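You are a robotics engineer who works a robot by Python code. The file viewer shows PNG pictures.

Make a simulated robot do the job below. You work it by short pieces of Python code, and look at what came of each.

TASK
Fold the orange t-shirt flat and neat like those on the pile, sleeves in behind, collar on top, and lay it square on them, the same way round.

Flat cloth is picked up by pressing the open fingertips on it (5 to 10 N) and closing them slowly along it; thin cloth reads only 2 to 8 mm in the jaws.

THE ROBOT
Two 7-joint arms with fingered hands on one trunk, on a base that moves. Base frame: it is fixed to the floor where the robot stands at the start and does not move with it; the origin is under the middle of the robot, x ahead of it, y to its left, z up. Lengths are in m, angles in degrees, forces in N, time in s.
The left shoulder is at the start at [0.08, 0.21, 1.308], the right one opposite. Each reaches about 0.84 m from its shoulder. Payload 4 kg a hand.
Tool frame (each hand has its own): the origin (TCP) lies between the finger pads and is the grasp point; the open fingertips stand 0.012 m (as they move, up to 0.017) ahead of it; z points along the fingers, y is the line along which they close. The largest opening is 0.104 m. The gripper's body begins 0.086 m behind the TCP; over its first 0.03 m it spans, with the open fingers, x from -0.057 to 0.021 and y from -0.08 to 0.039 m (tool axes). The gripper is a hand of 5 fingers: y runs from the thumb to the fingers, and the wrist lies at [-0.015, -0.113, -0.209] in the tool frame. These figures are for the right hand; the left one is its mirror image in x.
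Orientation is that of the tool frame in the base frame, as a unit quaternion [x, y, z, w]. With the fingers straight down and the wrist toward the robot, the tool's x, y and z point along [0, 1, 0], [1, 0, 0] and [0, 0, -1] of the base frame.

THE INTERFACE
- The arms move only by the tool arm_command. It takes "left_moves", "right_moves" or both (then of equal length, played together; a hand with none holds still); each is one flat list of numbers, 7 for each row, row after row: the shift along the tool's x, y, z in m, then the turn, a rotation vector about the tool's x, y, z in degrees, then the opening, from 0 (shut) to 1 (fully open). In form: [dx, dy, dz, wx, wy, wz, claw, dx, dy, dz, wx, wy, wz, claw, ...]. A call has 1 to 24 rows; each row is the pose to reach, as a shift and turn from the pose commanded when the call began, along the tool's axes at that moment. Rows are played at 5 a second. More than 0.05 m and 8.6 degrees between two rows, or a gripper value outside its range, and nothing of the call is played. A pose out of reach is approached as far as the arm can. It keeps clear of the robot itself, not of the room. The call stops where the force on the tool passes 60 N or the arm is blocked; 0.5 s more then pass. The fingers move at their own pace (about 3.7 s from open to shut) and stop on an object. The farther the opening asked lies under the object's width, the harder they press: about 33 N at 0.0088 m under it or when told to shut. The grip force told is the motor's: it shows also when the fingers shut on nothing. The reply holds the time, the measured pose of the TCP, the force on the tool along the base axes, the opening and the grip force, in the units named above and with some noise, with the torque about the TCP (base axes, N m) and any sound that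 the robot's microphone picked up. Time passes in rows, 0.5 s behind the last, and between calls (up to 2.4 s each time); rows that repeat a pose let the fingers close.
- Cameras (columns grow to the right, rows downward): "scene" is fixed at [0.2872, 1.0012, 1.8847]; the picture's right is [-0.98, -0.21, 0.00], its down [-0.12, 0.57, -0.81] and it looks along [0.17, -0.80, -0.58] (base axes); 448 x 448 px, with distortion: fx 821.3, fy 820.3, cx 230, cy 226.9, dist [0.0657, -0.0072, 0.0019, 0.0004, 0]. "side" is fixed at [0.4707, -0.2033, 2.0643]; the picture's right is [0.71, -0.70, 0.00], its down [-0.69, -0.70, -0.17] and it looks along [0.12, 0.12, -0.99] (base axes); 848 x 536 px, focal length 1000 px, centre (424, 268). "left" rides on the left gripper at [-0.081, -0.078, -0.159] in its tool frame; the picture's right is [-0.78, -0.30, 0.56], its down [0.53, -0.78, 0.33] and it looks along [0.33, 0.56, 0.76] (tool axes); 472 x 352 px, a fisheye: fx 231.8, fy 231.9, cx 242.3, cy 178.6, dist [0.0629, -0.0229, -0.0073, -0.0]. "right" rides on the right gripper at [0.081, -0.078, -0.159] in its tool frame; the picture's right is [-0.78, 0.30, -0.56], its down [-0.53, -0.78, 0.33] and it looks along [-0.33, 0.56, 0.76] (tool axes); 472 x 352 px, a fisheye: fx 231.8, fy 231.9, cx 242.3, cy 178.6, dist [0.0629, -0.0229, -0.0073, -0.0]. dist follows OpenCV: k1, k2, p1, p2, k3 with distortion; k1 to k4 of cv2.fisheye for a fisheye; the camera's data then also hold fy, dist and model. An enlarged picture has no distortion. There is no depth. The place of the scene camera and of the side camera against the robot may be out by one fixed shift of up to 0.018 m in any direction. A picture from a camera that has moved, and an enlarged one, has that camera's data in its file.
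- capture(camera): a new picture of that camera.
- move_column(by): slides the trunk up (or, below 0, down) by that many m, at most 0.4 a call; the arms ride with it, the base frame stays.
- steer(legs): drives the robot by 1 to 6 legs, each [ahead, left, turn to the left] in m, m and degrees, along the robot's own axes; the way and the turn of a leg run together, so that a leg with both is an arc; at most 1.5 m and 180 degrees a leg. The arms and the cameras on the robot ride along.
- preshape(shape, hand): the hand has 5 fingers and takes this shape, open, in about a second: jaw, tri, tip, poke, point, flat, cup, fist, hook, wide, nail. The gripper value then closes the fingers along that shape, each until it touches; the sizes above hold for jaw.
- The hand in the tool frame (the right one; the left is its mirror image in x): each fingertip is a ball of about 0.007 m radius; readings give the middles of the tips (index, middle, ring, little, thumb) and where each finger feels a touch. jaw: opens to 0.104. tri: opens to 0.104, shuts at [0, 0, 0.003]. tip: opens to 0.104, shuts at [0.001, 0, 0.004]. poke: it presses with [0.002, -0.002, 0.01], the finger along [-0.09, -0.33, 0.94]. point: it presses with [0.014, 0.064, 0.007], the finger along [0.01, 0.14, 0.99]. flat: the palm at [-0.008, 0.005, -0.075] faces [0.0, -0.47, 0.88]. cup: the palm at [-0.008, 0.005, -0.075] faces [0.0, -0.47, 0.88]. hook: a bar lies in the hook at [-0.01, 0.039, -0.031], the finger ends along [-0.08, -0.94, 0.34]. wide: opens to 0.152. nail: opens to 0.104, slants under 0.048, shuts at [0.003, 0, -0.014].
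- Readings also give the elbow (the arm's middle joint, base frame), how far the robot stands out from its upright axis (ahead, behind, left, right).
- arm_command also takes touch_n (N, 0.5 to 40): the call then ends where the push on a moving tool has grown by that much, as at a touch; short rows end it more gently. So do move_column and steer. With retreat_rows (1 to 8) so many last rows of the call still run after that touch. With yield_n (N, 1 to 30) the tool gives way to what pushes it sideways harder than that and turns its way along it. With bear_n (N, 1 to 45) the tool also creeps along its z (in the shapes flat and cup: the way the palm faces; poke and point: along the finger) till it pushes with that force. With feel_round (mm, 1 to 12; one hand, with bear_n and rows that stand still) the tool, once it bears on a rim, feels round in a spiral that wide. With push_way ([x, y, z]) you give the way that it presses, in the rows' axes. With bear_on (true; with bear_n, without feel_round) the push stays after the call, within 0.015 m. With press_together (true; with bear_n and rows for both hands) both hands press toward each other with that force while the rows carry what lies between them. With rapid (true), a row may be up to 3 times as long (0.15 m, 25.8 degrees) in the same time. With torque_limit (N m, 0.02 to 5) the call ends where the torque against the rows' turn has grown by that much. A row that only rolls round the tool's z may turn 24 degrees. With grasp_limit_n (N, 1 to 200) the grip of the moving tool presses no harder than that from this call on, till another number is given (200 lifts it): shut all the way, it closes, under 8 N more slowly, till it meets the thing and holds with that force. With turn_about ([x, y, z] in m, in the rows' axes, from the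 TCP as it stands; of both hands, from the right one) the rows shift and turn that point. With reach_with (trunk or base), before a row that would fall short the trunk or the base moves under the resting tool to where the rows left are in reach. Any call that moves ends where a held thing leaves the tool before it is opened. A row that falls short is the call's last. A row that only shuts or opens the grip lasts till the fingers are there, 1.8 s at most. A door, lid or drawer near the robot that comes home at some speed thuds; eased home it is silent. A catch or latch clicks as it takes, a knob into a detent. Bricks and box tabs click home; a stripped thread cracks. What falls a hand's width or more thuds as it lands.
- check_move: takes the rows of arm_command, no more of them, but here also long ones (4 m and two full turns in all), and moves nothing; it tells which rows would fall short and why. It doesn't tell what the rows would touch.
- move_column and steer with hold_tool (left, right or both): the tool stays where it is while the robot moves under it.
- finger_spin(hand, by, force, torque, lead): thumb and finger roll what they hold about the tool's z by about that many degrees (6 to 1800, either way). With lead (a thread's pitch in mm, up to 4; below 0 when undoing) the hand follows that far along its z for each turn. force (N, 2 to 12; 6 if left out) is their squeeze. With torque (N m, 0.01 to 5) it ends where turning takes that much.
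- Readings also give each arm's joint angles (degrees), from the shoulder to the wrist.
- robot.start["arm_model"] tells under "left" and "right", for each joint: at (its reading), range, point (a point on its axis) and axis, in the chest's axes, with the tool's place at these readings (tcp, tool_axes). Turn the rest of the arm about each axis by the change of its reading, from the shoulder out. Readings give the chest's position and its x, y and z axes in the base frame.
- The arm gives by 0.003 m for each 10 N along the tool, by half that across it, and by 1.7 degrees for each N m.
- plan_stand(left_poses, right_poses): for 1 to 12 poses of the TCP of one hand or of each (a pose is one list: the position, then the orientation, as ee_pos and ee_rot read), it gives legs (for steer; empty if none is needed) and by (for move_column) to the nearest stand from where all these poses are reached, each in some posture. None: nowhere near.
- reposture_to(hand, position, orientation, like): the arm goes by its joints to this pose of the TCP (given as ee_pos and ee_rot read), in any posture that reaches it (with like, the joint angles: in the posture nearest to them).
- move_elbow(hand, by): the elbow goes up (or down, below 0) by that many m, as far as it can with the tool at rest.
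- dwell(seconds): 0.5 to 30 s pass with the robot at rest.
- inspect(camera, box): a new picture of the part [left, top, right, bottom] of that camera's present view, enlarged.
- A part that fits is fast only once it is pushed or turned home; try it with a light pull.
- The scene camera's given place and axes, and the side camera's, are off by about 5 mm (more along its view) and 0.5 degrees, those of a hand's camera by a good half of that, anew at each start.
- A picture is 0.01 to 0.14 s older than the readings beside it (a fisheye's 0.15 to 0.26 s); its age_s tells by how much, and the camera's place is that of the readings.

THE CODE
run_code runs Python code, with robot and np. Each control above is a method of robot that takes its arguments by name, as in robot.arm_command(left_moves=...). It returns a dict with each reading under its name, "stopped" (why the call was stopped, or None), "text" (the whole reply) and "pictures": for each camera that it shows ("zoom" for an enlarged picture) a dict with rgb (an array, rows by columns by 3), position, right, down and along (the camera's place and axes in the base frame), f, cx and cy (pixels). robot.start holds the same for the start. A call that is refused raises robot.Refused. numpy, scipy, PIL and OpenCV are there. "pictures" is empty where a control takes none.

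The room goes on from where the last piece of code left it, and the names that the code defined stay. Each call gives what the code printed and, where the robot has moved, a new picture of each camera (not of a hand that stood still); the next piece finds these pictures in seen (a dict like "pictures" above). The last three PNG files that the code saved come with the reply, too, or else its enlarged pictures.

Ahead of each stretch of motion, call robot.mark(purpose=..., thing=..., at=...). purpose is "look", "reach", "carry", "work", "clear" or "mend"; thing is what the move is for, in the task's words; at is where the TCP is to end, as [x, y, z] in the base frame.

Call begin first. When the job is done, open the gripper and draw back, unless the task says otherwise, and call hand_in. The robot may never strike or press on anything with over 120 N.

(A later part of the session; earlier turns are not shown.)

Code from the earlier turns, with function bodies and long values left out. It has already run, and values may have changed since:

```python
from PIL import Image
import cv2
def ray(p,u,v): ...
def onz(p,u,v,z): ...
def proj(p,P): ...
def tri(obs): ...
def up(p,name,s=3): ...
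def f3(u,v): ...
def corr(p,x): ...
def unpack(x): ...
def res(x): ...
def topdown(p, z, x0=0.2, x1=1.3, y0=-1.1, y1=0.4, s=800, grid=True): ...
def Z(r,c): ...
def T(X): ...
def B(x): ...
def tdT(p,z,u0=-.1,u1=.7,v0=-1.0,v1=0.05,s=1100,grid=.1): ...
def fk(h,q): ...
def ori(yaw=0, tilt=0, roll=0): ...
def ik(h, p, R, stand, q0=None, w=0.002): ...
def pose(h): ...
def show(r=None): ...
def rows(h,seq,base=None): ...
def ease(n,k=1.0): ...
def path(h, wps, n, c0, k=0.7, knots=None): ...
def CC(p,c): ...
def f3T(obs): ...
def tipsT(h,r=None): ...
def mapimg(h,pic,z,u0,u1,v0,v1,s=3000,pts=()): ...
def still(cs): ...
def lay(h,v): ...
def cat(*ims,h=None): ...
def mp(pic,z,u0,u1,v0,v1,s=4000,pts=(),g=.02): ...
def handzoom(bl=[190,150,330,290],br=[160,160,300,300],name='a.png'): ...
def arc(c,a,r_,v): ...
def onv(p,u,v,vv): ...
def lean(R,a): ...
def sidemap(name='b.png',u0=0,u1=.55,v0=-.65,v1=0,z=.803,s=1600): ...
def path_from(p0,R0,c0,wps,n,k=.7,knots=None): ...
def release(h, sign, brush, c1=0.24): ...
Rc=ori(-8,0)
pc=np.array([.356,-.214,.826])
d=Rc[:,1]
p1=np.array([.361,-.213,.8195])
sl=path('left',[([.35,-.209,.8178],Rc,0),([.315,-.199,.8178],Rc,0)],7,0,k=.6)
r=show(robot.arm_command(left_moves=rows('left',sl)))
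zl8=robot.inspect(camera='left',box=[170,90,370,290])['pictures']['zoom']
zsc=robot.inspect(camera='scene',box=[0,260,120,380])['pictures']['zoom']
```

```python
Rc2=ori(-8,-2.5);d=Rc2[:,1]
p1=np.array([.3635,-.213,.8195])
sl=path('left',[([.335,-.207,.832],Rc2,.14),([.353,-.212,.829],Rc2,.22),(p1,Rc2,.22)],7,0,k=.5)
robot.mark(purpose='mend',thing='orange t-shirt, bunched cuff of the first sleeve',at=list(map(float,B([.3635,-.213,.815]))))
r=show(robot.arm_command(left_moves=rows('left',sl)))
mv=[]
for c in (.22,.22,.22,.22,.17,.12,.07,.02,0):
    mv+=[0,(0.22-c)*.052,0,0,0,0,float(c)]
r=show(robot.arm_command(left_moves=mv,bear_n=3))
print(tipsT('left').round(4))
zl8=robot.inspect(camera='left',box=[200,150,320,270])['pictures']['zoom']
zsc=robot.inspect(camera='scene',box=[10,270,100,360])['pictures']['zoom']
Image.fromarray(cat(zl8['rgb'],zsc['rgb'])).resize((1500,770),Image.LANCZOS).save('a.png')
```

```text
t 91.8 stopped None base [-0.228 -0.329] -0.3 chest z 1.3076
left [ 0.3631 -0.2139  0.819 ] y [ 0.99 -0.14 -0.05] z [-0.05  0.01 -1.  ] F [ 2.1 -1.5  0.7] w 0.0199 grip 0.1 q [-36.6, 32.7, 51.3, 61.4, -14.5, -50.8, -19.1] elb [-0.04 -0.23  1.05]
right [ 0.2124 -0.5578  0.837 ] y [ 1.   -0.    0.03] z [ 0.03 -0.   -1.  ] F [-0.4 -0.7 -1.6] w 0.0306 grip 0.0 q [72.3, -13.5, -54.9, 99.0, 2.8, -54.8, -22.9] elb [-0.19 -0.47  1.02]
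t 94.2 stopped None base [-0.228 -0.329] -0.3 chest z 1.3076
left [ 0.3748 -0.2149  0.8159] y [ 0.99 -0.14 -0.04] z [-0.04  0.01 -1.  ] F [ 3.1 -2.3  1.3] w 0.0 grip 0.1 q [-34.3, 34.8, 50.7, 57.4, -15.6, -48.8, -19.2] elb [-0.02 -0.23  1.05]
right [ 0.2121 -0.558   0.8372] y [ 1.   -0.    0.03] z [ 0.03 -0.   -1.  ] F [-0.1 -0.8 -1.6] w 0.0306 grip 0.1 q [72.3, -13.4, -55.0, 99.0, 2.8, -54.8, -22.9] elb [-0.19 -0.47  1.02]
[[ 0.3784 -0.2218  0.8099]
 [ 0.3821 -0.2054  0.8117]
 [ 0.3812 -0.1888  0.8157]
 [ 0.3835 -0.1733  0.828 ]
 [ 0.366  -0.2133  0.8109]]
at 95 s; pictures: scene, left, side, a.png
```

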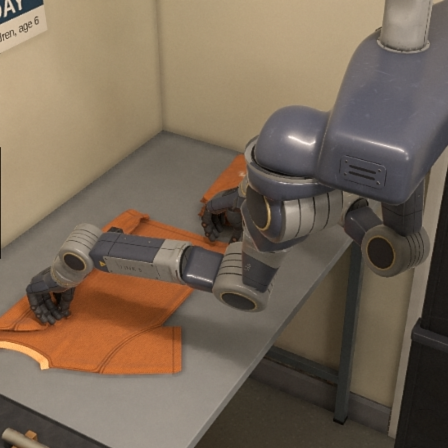

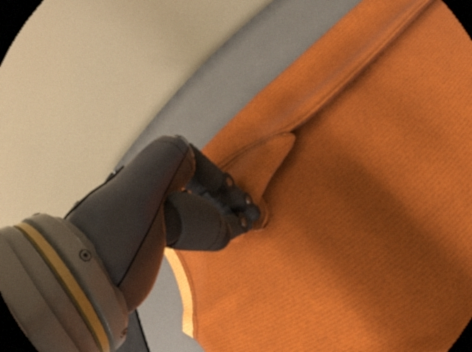

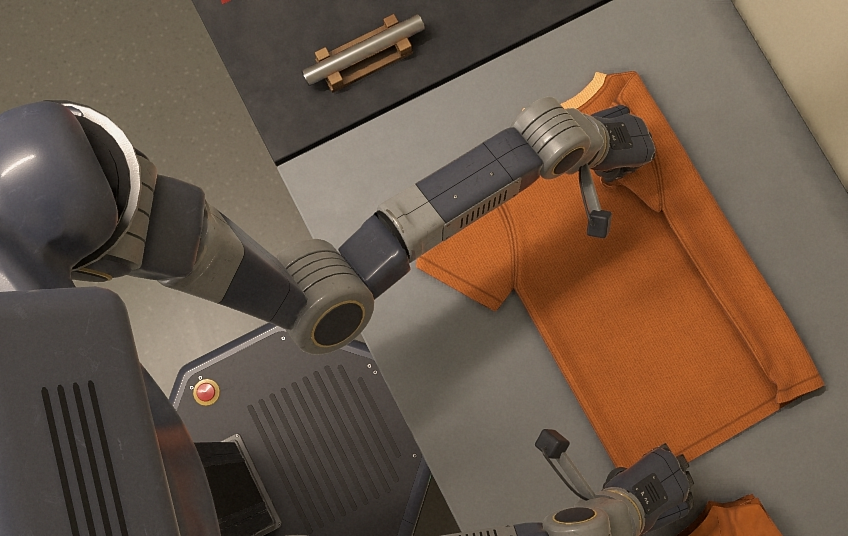

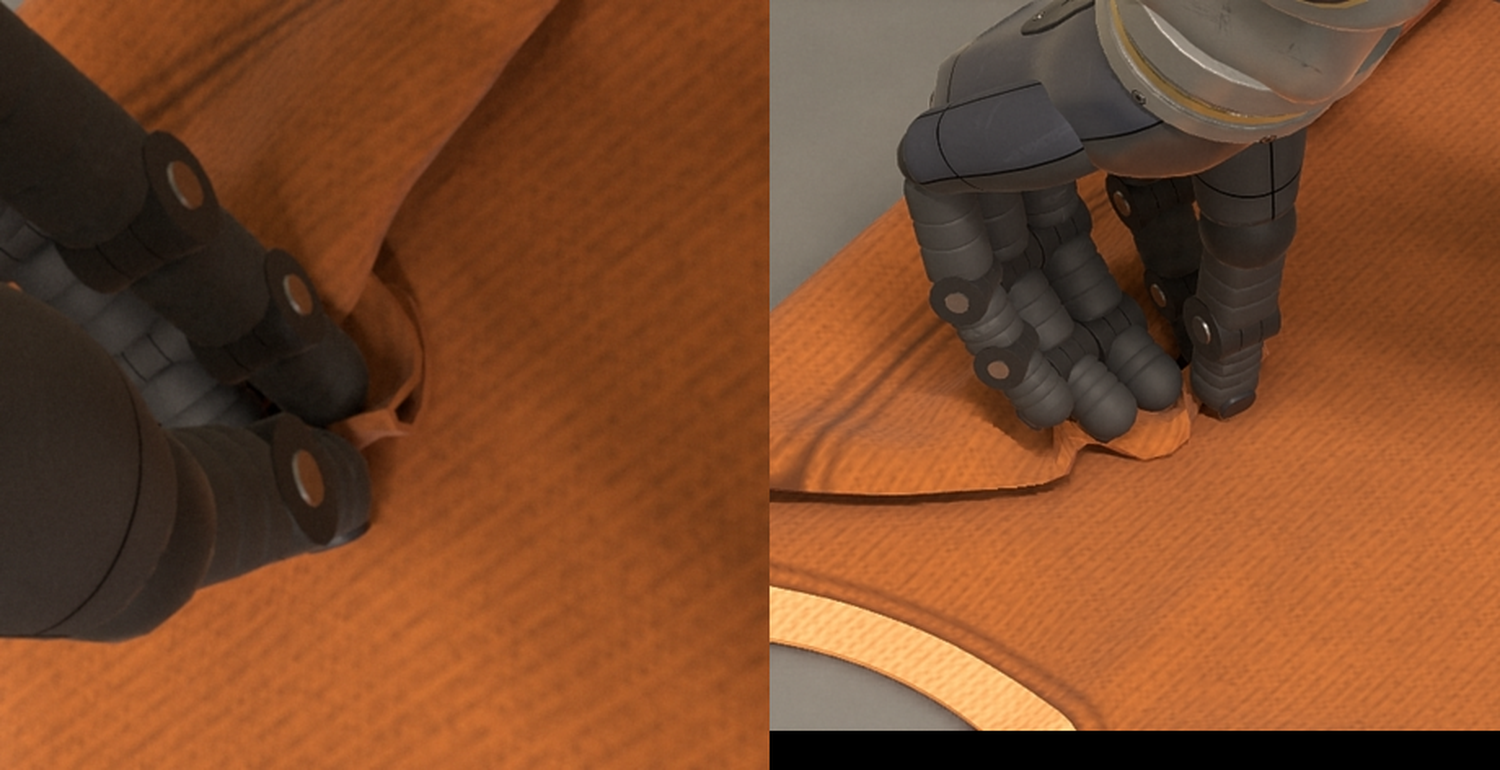

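```python
p,R=pose('left')
sl=[(p,R,0)]+path('left',[([.355,-.209,.8172],R,0),([.315,-.198,.8172],R,0)],7,0,k=.6)
robot.mark(purpose='mend',thing='orange t-shirt, draw the first sleeve flat',at=list(map(float,B([.315,-.198,.817]))))
r=show(robot.arm_command(left_moves=rows('left',sl)))
zl8=robot.inspect(camera='left',box=[170,90,370,290])['pictures']['zoom']
zsc=robot.inspect(camera='scene',box=[0,260,120,380])['pictures']['zoom']
Image.fromarray(cat(zl8['rgb'],zsc['rgb'])).resize((1500,770),Image.LANCZOS).save('a.png')
sidemap()
```

```text
t 97.0 stopped None base [-0.228 -0.329] -0.3 chest z 1.3075
left [ 0.3147 -0.1981  0.8156] y [ 0.99 -0.14 -0.04] z [-0.04  0.01 -1.  ] F [ 4.3 -1.6 -1.3] w 0.0 grip 33.2 q [-43.2, 22.0, 52.3, 73.5, -7.6, -54.1, -17.2] elb [-0.09 -0.2   1.02]
right [ 0.2123 -0.5578  0.8371] y [ 1.   -0.    0.02] z [ 0.02 -0.01 -1.  ] F [-0.1 -0.9 -1.7] w 0.0306 grip 0.1 q [72.4, -13.4, -55.0, 99.0, 2.8, -54.8, -22.8] elb [-0.19 -0.47  1.02]
at 97 s; pictures: scene, left, side, a.png, b.png
```

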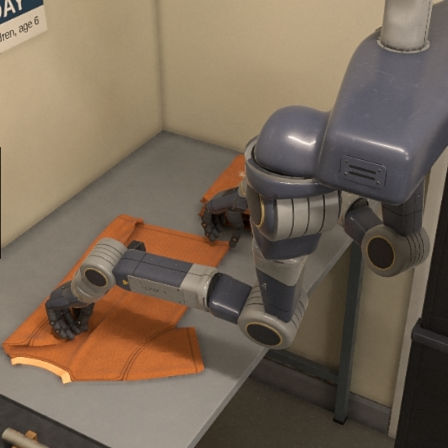

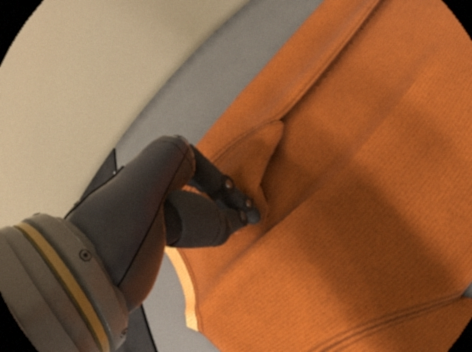

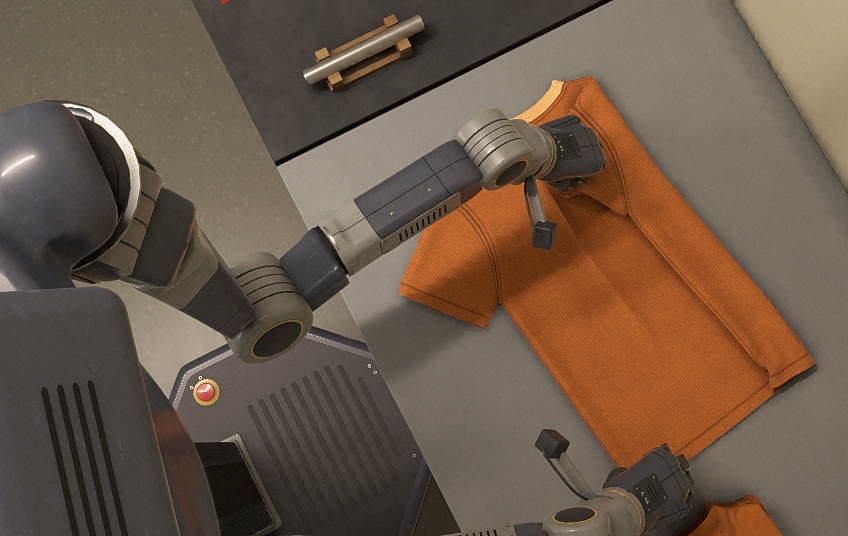

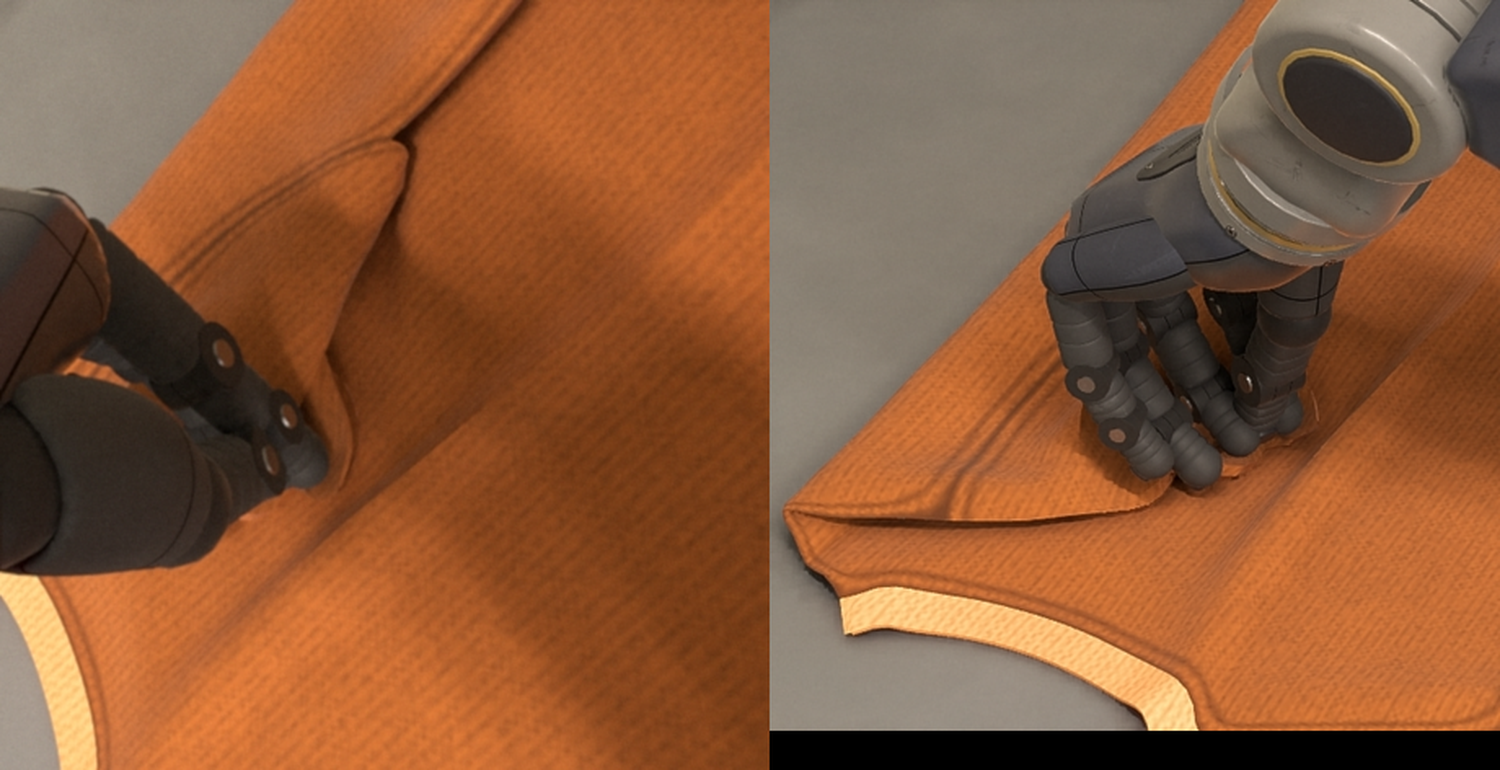

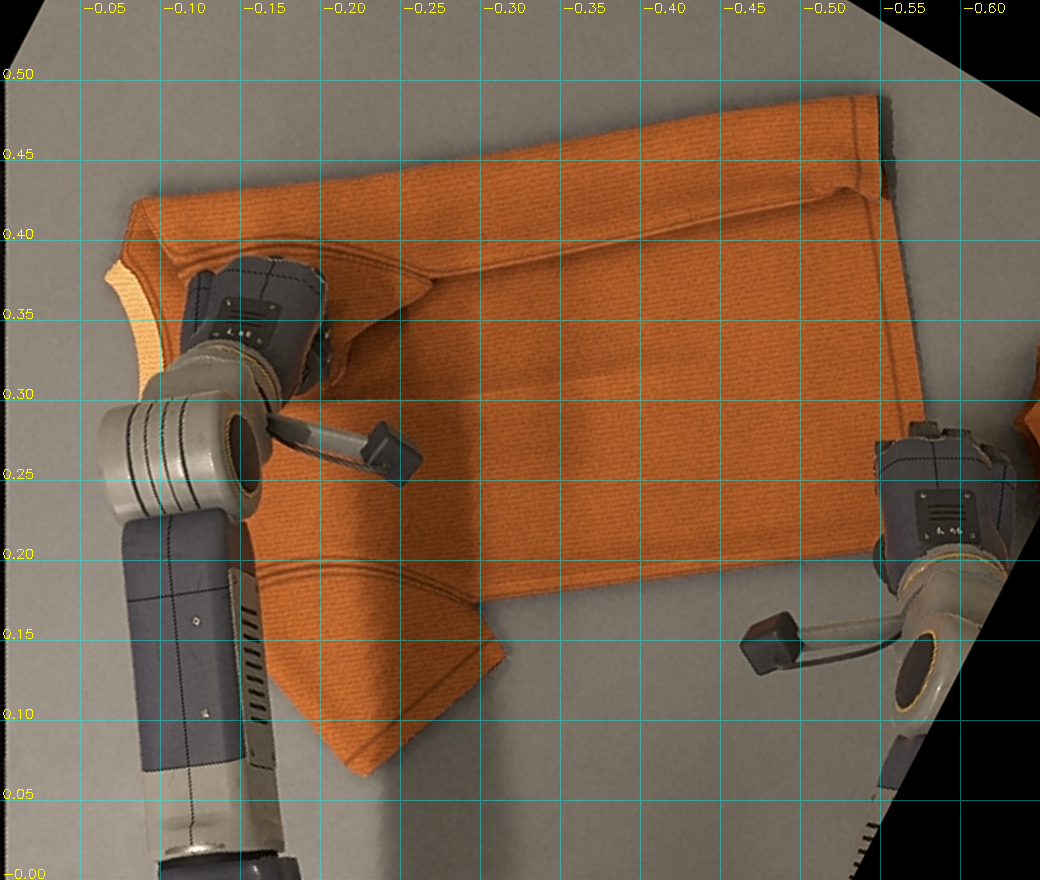

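```python
p,R=pose('left')
sl=path('left',[(p+[-.004,0,.014],R,0),(p+[-.045,.006,.016],R,0)],6,0,k=.6,knots=[0,.4,1])
robot.mark(purpose='mend',thing='orange t-shirt, draw the first sleeve flat',at=list(map(float,B(sl[-1][0]))))
r=show(robot.arm_command(left_moves=rows('left',sl)))
zl8=robot.inspect(camera='left',box=[170,90,370,290])['pictures']['zoom']
zsc=robot.inspect(camera='scene',box=[0,260,140,400])['pictures']['zoom']
Image.fromarray(cat(zl8['rgb'],zsc['rgb'])).resize((1500,770),Image.LANCZOS).save('a.png')
sidemap()
```

```text
t 98.8 stopped None base [-0.228 -0.329] -0.3 chest z 1.3075
left [ 0.2691 -0.1923  0.831 ] y [ 0.99 -0.14 -0.04] z [-0.04  0.01 -1.  ] F [ 3.3 -1.1 -2.3] w 0.0 grip 2.9 q [-51.0, 11.1, 52.1, 86.0, -3.1, -58.7, -10.2] elb [-0.13 -0.17  1.01]
right [ 0.2122 -0.5576  0.8372] y [ 1.   -0.    0.03] z [ 0.03 -0.   -1.  ] F [-0.2 -0.8 -1.6] w 0.0306 grip 0.1 q [72.4, -13.3, -55.1, 98.9, 2.8, -54.8, -22.8] elb [-0.19 -0.47  1.02]
at 99 s; pictures: scene, left, side, a.png, b.png
```

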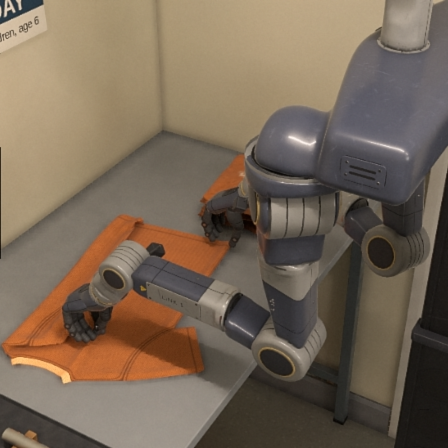

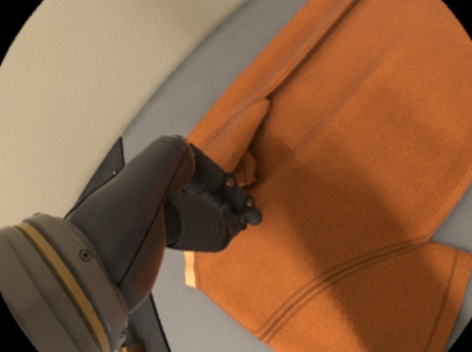

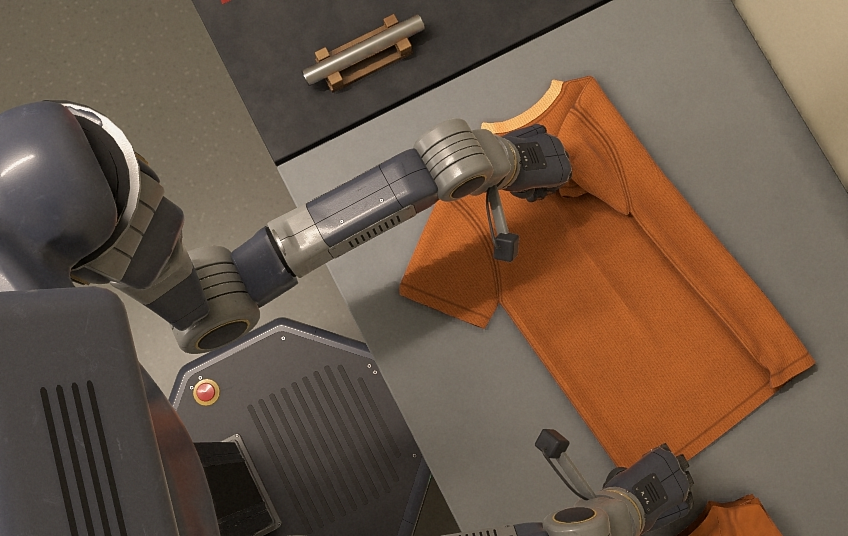

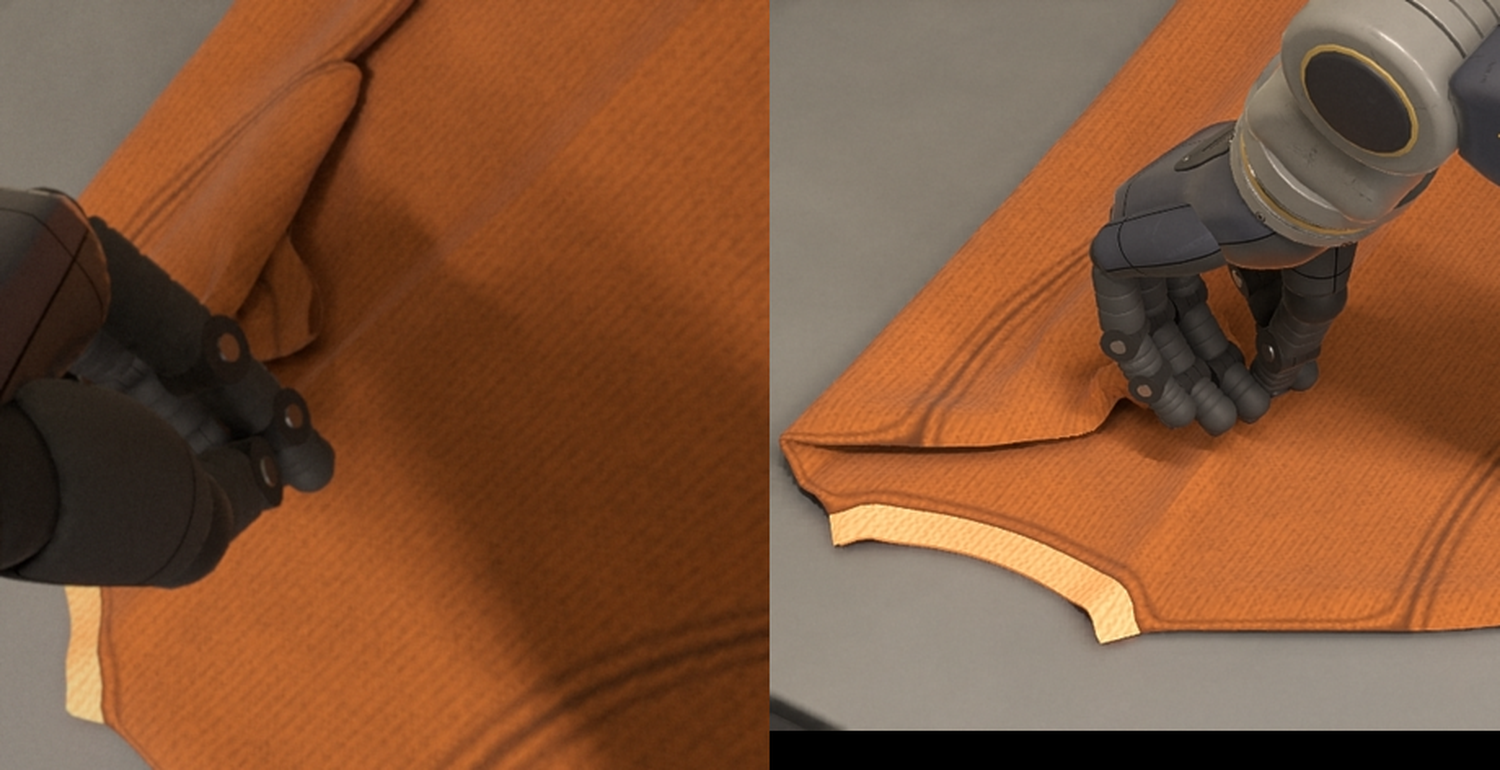

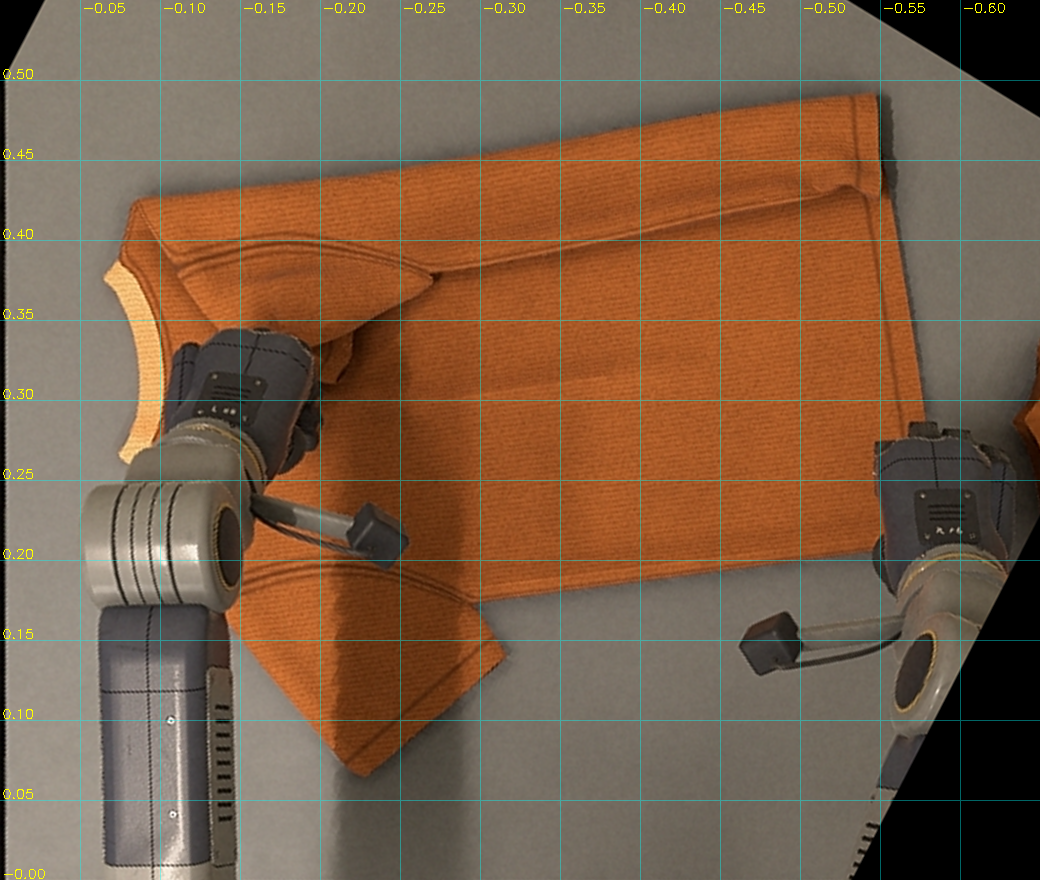

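```python
zl9=robot.inspect(camera='left',box=[190,100,310,220])['pictures']['zoom']
zs=CC(robot.inspect(camera='side',box=[520,100,660,230])['pictures']['zoom'],'side')
Image.fromarray(cat(mp(zl9,.808,.28,.43,-.29,-.14,5000),mp(zs,.808,.28,.43,-.29,-.14,5000))).save('a.png')
```

```text
at 99 s; pictures: a.png
```

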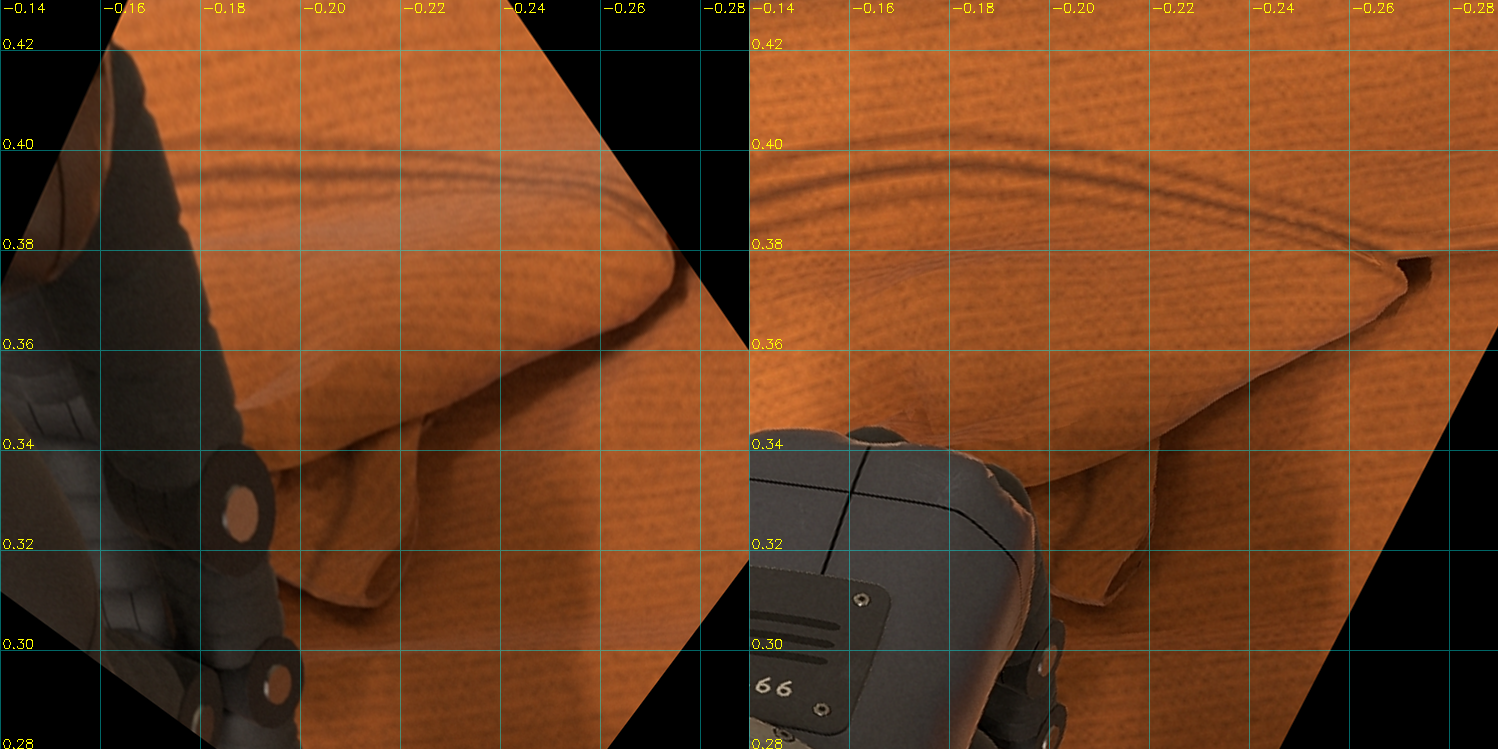

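```python
Fp=np.array([.390,-.197]);c0=.5
def spread(c,yaw,z):
    R=ori(yaw,1.3);d=R[:,1];return (np.r_[Fp-d[:2]*(c*.052+.0075),z],R,c)
e=spread(c0,10,.822)
sl=path('left',[([.31,-.198,.858],ori(0,0),.3),(e[0]+[-.003,0,.026],e[1],c0),e],11,0,k=.6,knots=[0,.45,.8,1])
robot.mark(purpose='mend',thing='orange t-shirt, smooth the bunched cuff of the first sleeve',at=list(map(float,B(e[0]))))
r=show(robot.arm_command(left_moves=rows('left',sl)))
z0=pose('left')[0][2]
sl=[spread(c0,10,z0)]*4+[spread(c0+(.95-c0)*f,10-11*f,z0) for f in np.linspace(0,1,11)[1:]]
r=show(robot.arm_command(left_moves=rows('left',sl),bear_n=3))
print(tipsT('left').round(4))
zl8=robot.inspect(camera='left',box=[170,120,370,320])['pictures']['zoom']
zsc=robot.inspect(camera='scene',box=[0,260,140,400])['pictures']['zoom']
Image.fromarray(cat(zl8['rgb'],zsc['rgb'])).resize((1500,770),Image.LANCZOS).save('a.png')
sidemap()
```

```text
t 101.5 stopped None base [-0.228 -0.329] -0.3 chest z 1.3076
left [ 0.3568 -0.2025  0.8216] y [0.98 0.17 0.02] z [ 0.02  0.   -1.  ] F [ 3.1  0.5 -0.9] w 0.051 grip 0.1 q [-44.2, 29.1, 53.4, 65.8, -29.3, -46.7, 10.0] elb [-0.06 -0.23  1.04]
right [ 0.2124 -0.5579  0.837 ] y [ 1.   -0.    0.02] z [ 0.02 -0.01 -1.  ] F [ 0.3 -0.2 -0.9] w 0.0306 grip 0.1 q [72.3, -13.4, -55.0, 99.0, 2.8, -54.8, -22.9] elb [-0.19 -0.47  1.02]
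t 104.8 stopped None base [-0.228 -0.329] -0.3 chest z 1.3076
left [ 0.3341 -0.1966  0.8125] y [ 1.   -0.01  0.02] z [ 0.02  0.   -1.  ] F [ 3.1 -1.6  2.9] w 0.0931 grip 0.2 q [-43.2, 22.5, 50.9, 70.5, -13.8, -47.1, -5.8] elb [-0.08 -0.21  1.03]
right [ 0.2121 -0.5579  0.8371] y [ 1.   -0.    0.03] z [ 0.03 -0.   -1.  ] F [ 0.2 -0.3 -0.9] w 0.0306 grip 0.1 q [72.4, -13.4, -55.0, 98.9, 2.8, -54.8, -22.8] elb [-0.19 -0.47  1.02]
[[ 0.3932 -0.2037  0.8111]
 [ 0.3947 -0.1861  0.8111]
 [ 0.3908 -0.1693  0.8137]
 [ 0.3899 -0.1548  0.832 ]
 [ 0.2735 -0.1954  0.8114]]
at 106 s; pictures: scene, left, side, a.png, b.png
```

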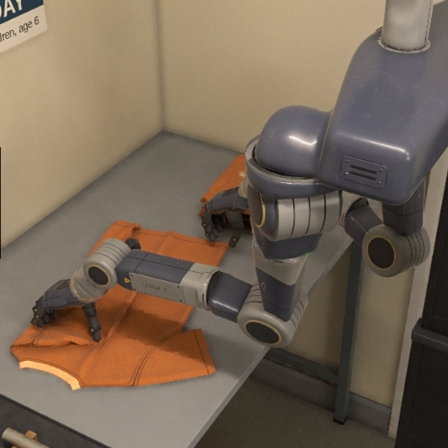

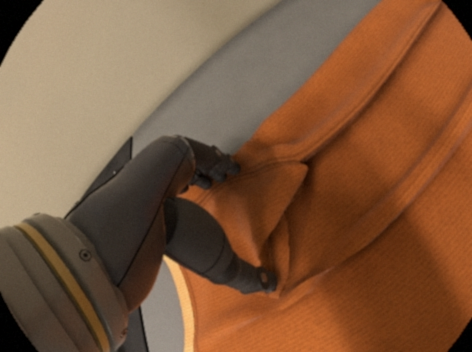

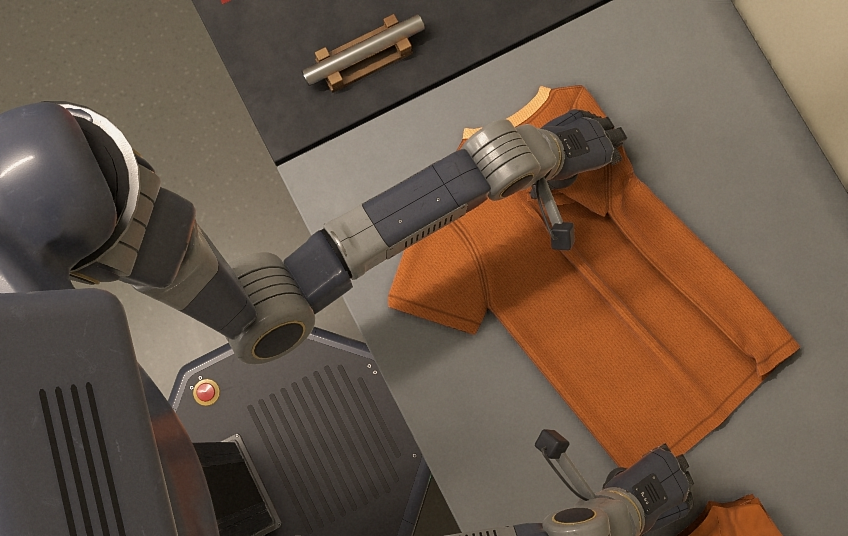

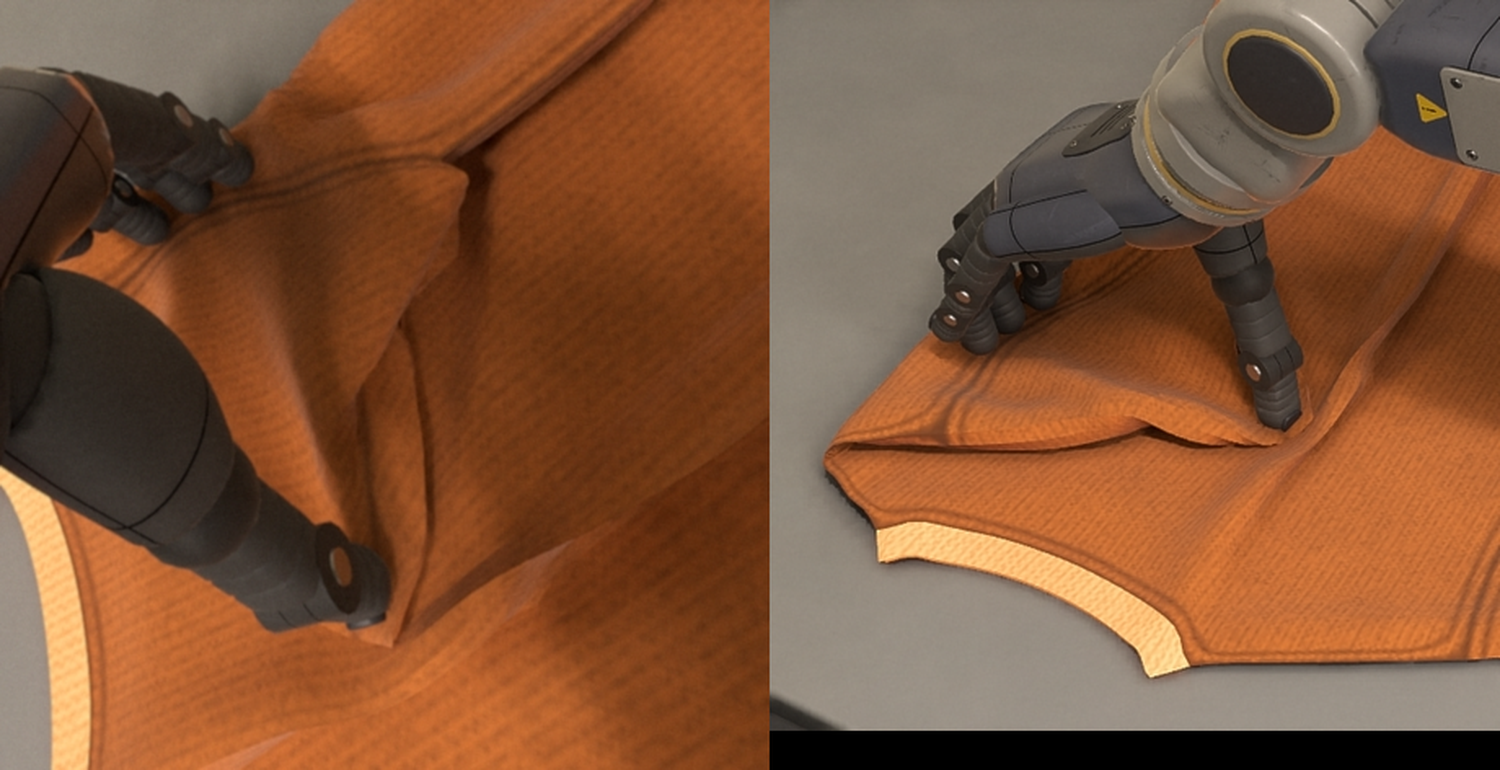

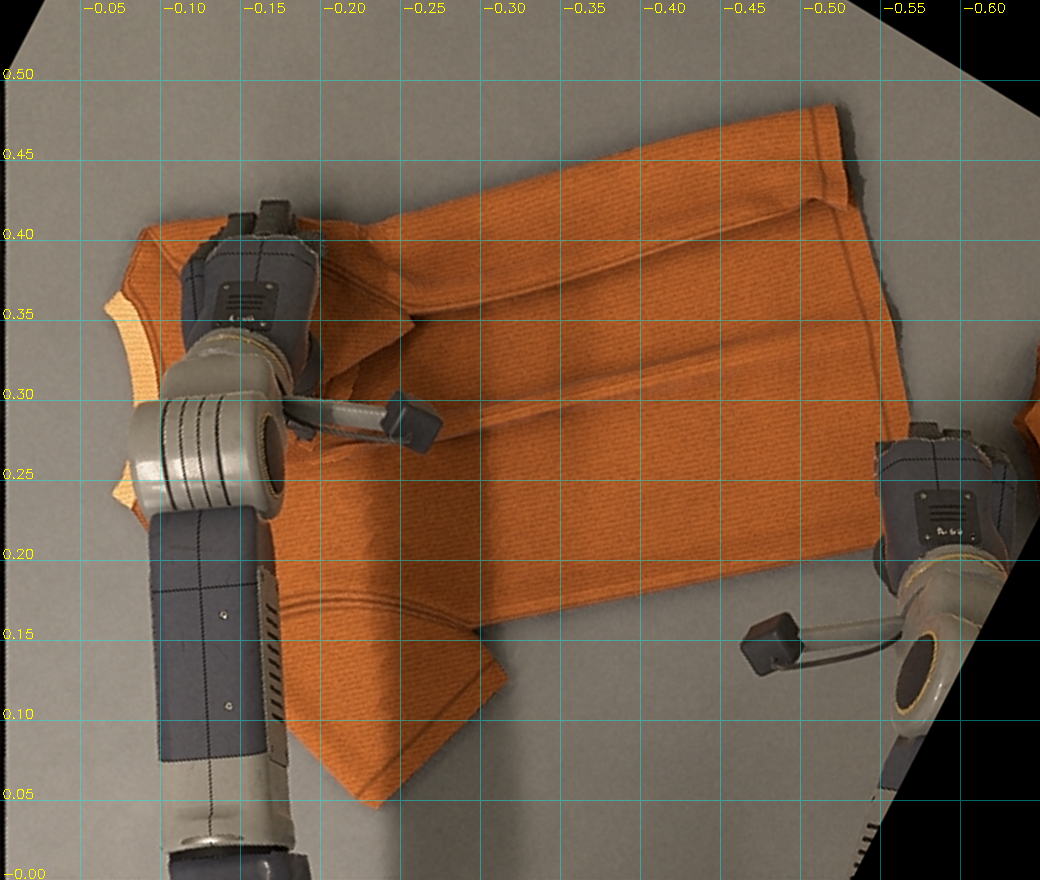

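```python
RB=ori(11.5,1.5)
hL=np.array([.071,-.241,.836]);hR=np.array([.221,-.550,.834])
p,R=pose('left')
sl=path('left',[(p+[-.002,0,.022],R,.93),([.27,-.205,.875],ori(3,1),.75),([.12,-.233,.87],ori(10,1),.45),(hL,RB,.36)],15,.95,k=.5,knots=[0,.17,.42,.78,1])
sr=path('right',[(hR,RB,.36)],15,.3,k=1)
print(robot.check_move(left_moves=rows('left',sl),right_moves=rows('right',sr))['text'])
robot.mark(purpose='reach',thing='orange t-shirt, second sleeve and hem corner',at=list(map(float,B(hL))))
r=show(robot.arm_command(left_moves=rows('left',sl),right_moves=rows('right',sr)))
zl6=robot.inspect(camera='left',box=[190,140,350,300])['pictures']['zoom'];zr6=robot.inspect(camera='right',box=[160,150,300,290])['pictures']['zoom']
Image.fromarray(cat(mp(zl6,.803,.01,.16,-.31,-.17,pts=tipsT('left')),mp(zr6,.803,.15,.30,-.62,-.48,pts=tipsT('right')))).save('a.png')
sidemap()
a=robot.inspect(camera='scene',box=[0,190,230,420])['pictures']['zoom'];Image.fromarray(a['rgb']).resize((896,896),Image.LANCZOS).save('c.png')
```

```text
every row is in reach
left fingertips at the last pose, as now bent (base frame): [[0.634, -0.058, 0.831], [0.638, -0.041, 0.831], [0.64, -0.024, 0.835], [0.639, -0.009, 0.853], [0.525, -0.04, 0.83]]
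right fingertips at the last pose, as now bent (base frame): [[0.656, -0.384, 0.831], [0.656, -0.401, 0.831], [0.654, -0.417, 0.834], [0.654, -0.433, 0.847], [0.611, -0.385, 0.83]]
t 109.4 stopped None base [-0.228 -0.329] -0.3 chest z 1.3073
left [ 0.0701 -0.2383  0.8339] y [0.98 0.2  0.03] z [ 0.03  0.   -1.  ] F [ 2.8 -1.3 -1.2] w 0.0466 grip 0.1 q [-72.6, -25.8, 13.0, 110.3, -32.3, -75.0, 78.9] elb [-0.2   0.02  1.05]
right [ 0.2215 -0.5495  0.8342] y [0.98 0.2  0.03] z [ 0.03  0.01 -1.  ] F [ 0.6 -2.1 -1.5] w 0.0367 grip 0.1 q [70.0, -6.4, -55.2, 95.6, 14.6, -57.9, -32.6] elb [-0.18 -0.51  1.01]
at 110 s; pictures: scene, right, left, side, a.png, b.png, c.png
```

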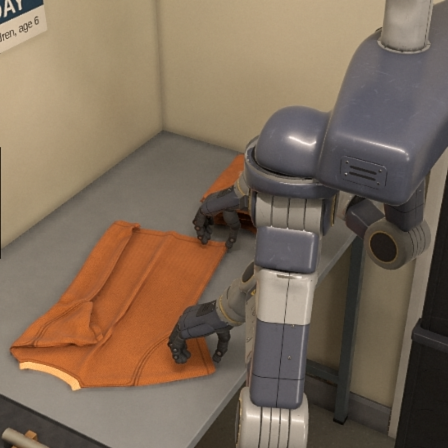

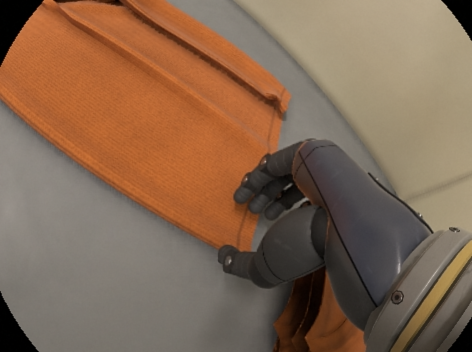

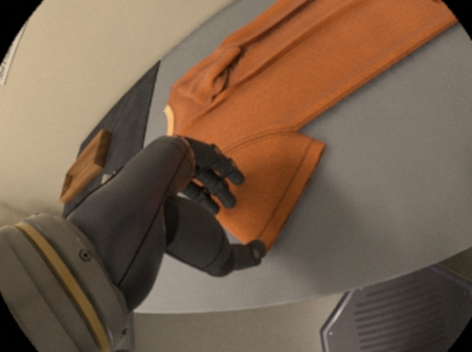

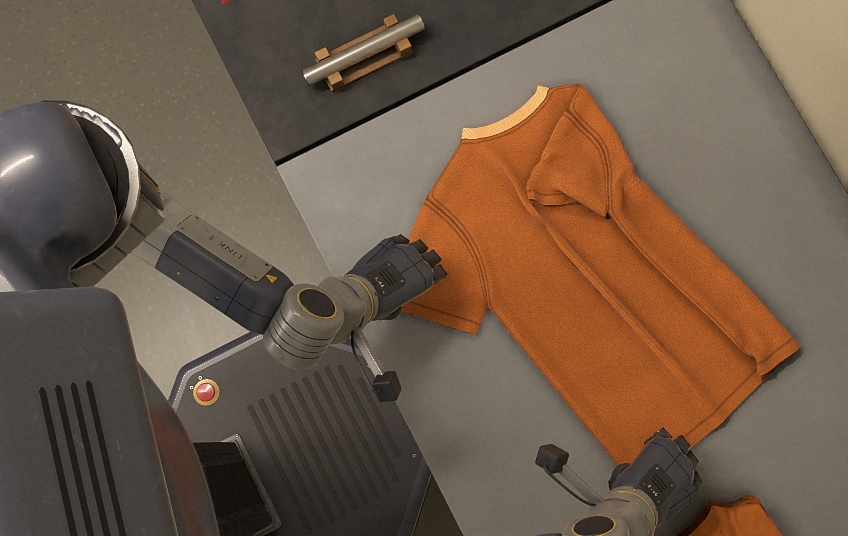

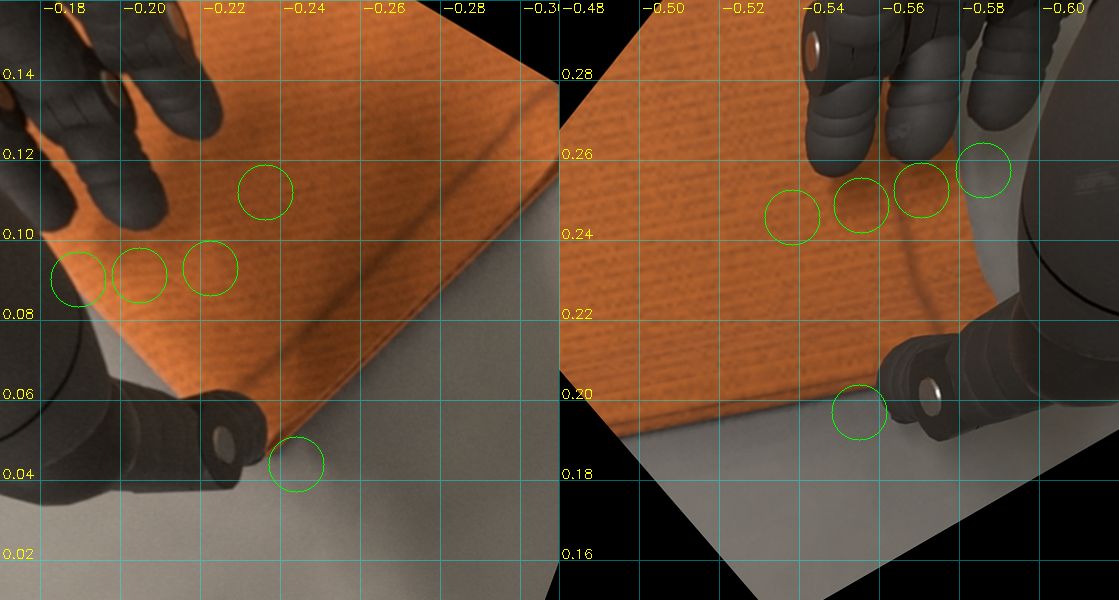

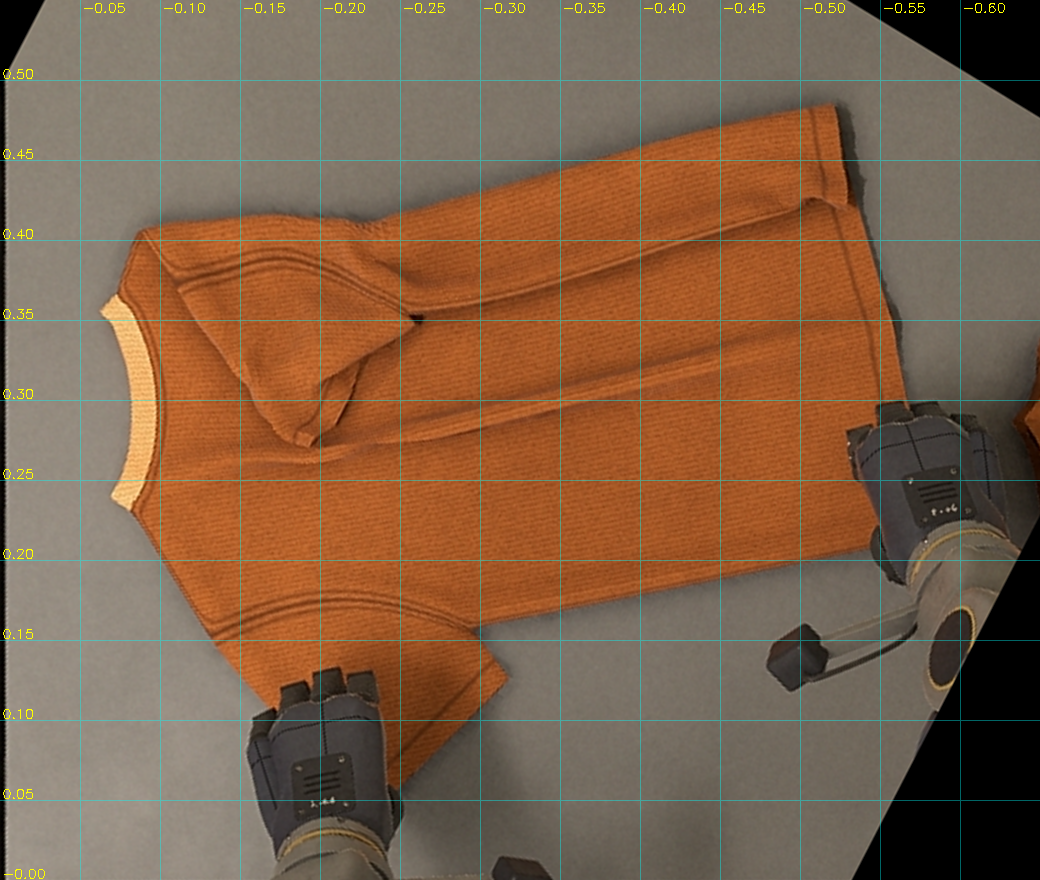

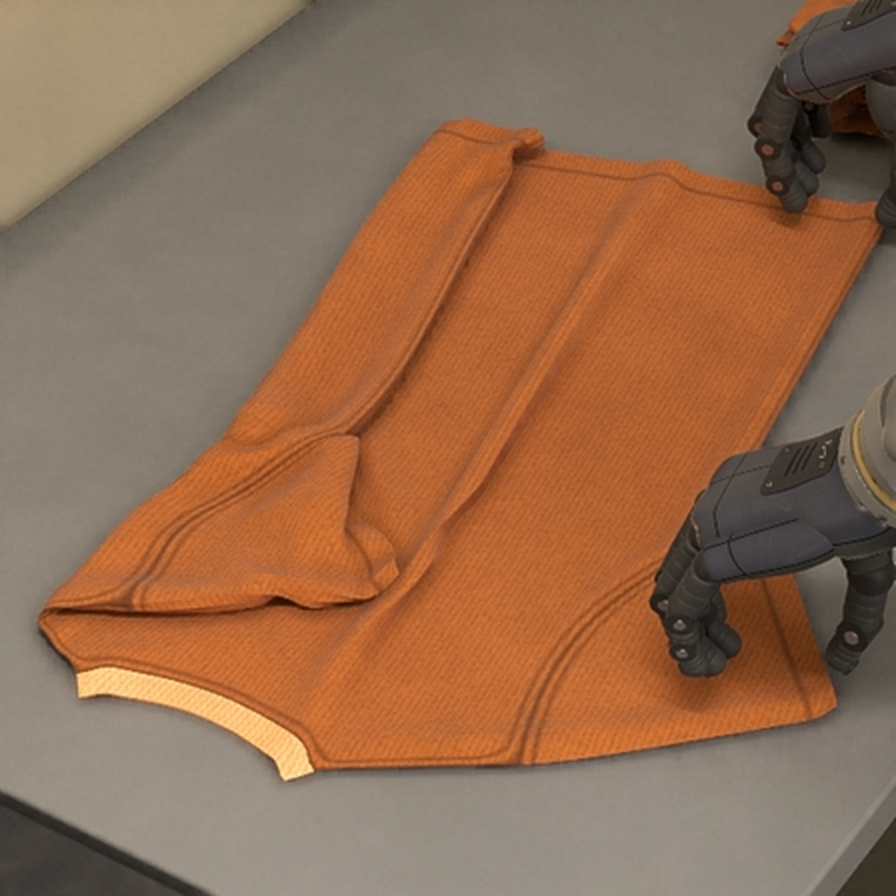

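```python
print(r['text'])
a=robot.inspect(camera='left',box=[130,110,330,310])
```

```text
time: 109.4
left_ee_pos: [0.5804, -0.0453, 0.8339]
left_ee_rot: [0.741, 0.671, 0.009, 0.011]
left_wrist_force: [2.3, -2.1, -1.2]
left_ft_torque: [0.3, 0.34, 0.11]
left_gripper_width: 0.0466
left_finger_force: 0.1
left_shape: jaw
left_fingertips: [[-0.0063, 0.0411, 0.0047], [0.011, 0.0254, 0.0041], [0.0286, 0.0271, -0.0004], [0.0438, 0.0295, -0.0123], [-0.0006, -0.027, 0.0029]]
left_joint angles: [-72.6, -25.8, 13.0, 110.3, -32.3, -75.0, 78.9]
left_elbow: [0.4, 0.276, 1.046]
right_ee_pos: [0.6342, -0.3872, 0.8342]
right_ee_rot: [0.739, 0.674, 0.011, 0.011]
right_wrist_force: [0.0, -2.2, -1.5]
right_ft_torque: [0.42, -0.16, 0.24]
right_gripper_width: 0.0367
right_finger_force: 0.1
right_shape: jaw
right_fingertips: [[0.0061, 0.0258, 0.0034], [-0.0114, 0.0251, 0.0038], [-0.0269, 0.026, 0.0005], [-0.043, 0.0281, -0.0122], [-0.0005, -0.0254, 0.0025]]
right_joint angles: [70.0, -6.4, -55.2, 95.6, 14.6, -57.9, -32.6]
right_elbow: [0.261, -0.229, 1.01]
left joints allow a turn about the tool's z of: [70.0, -60.0]
right joints allow a turn about the tool's z of: [80.0, -190.0]
trunk travel left (down, up): [-0.682, 0.158]
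robot x, y, heading: [0.2685, -0.0452, -17.3]
stands out: [0.52, 0.27, 0.42, 0.3]
chest position: [0.2674, -0.0485, 1.3073]
chest axes: [[0.9542, -0.299, -0.0013], [0.299, 0.9542, -0.0001], [0.0013, -0.0003, 1.0]]
at 110 s; pictures: 175_zoom.png
```

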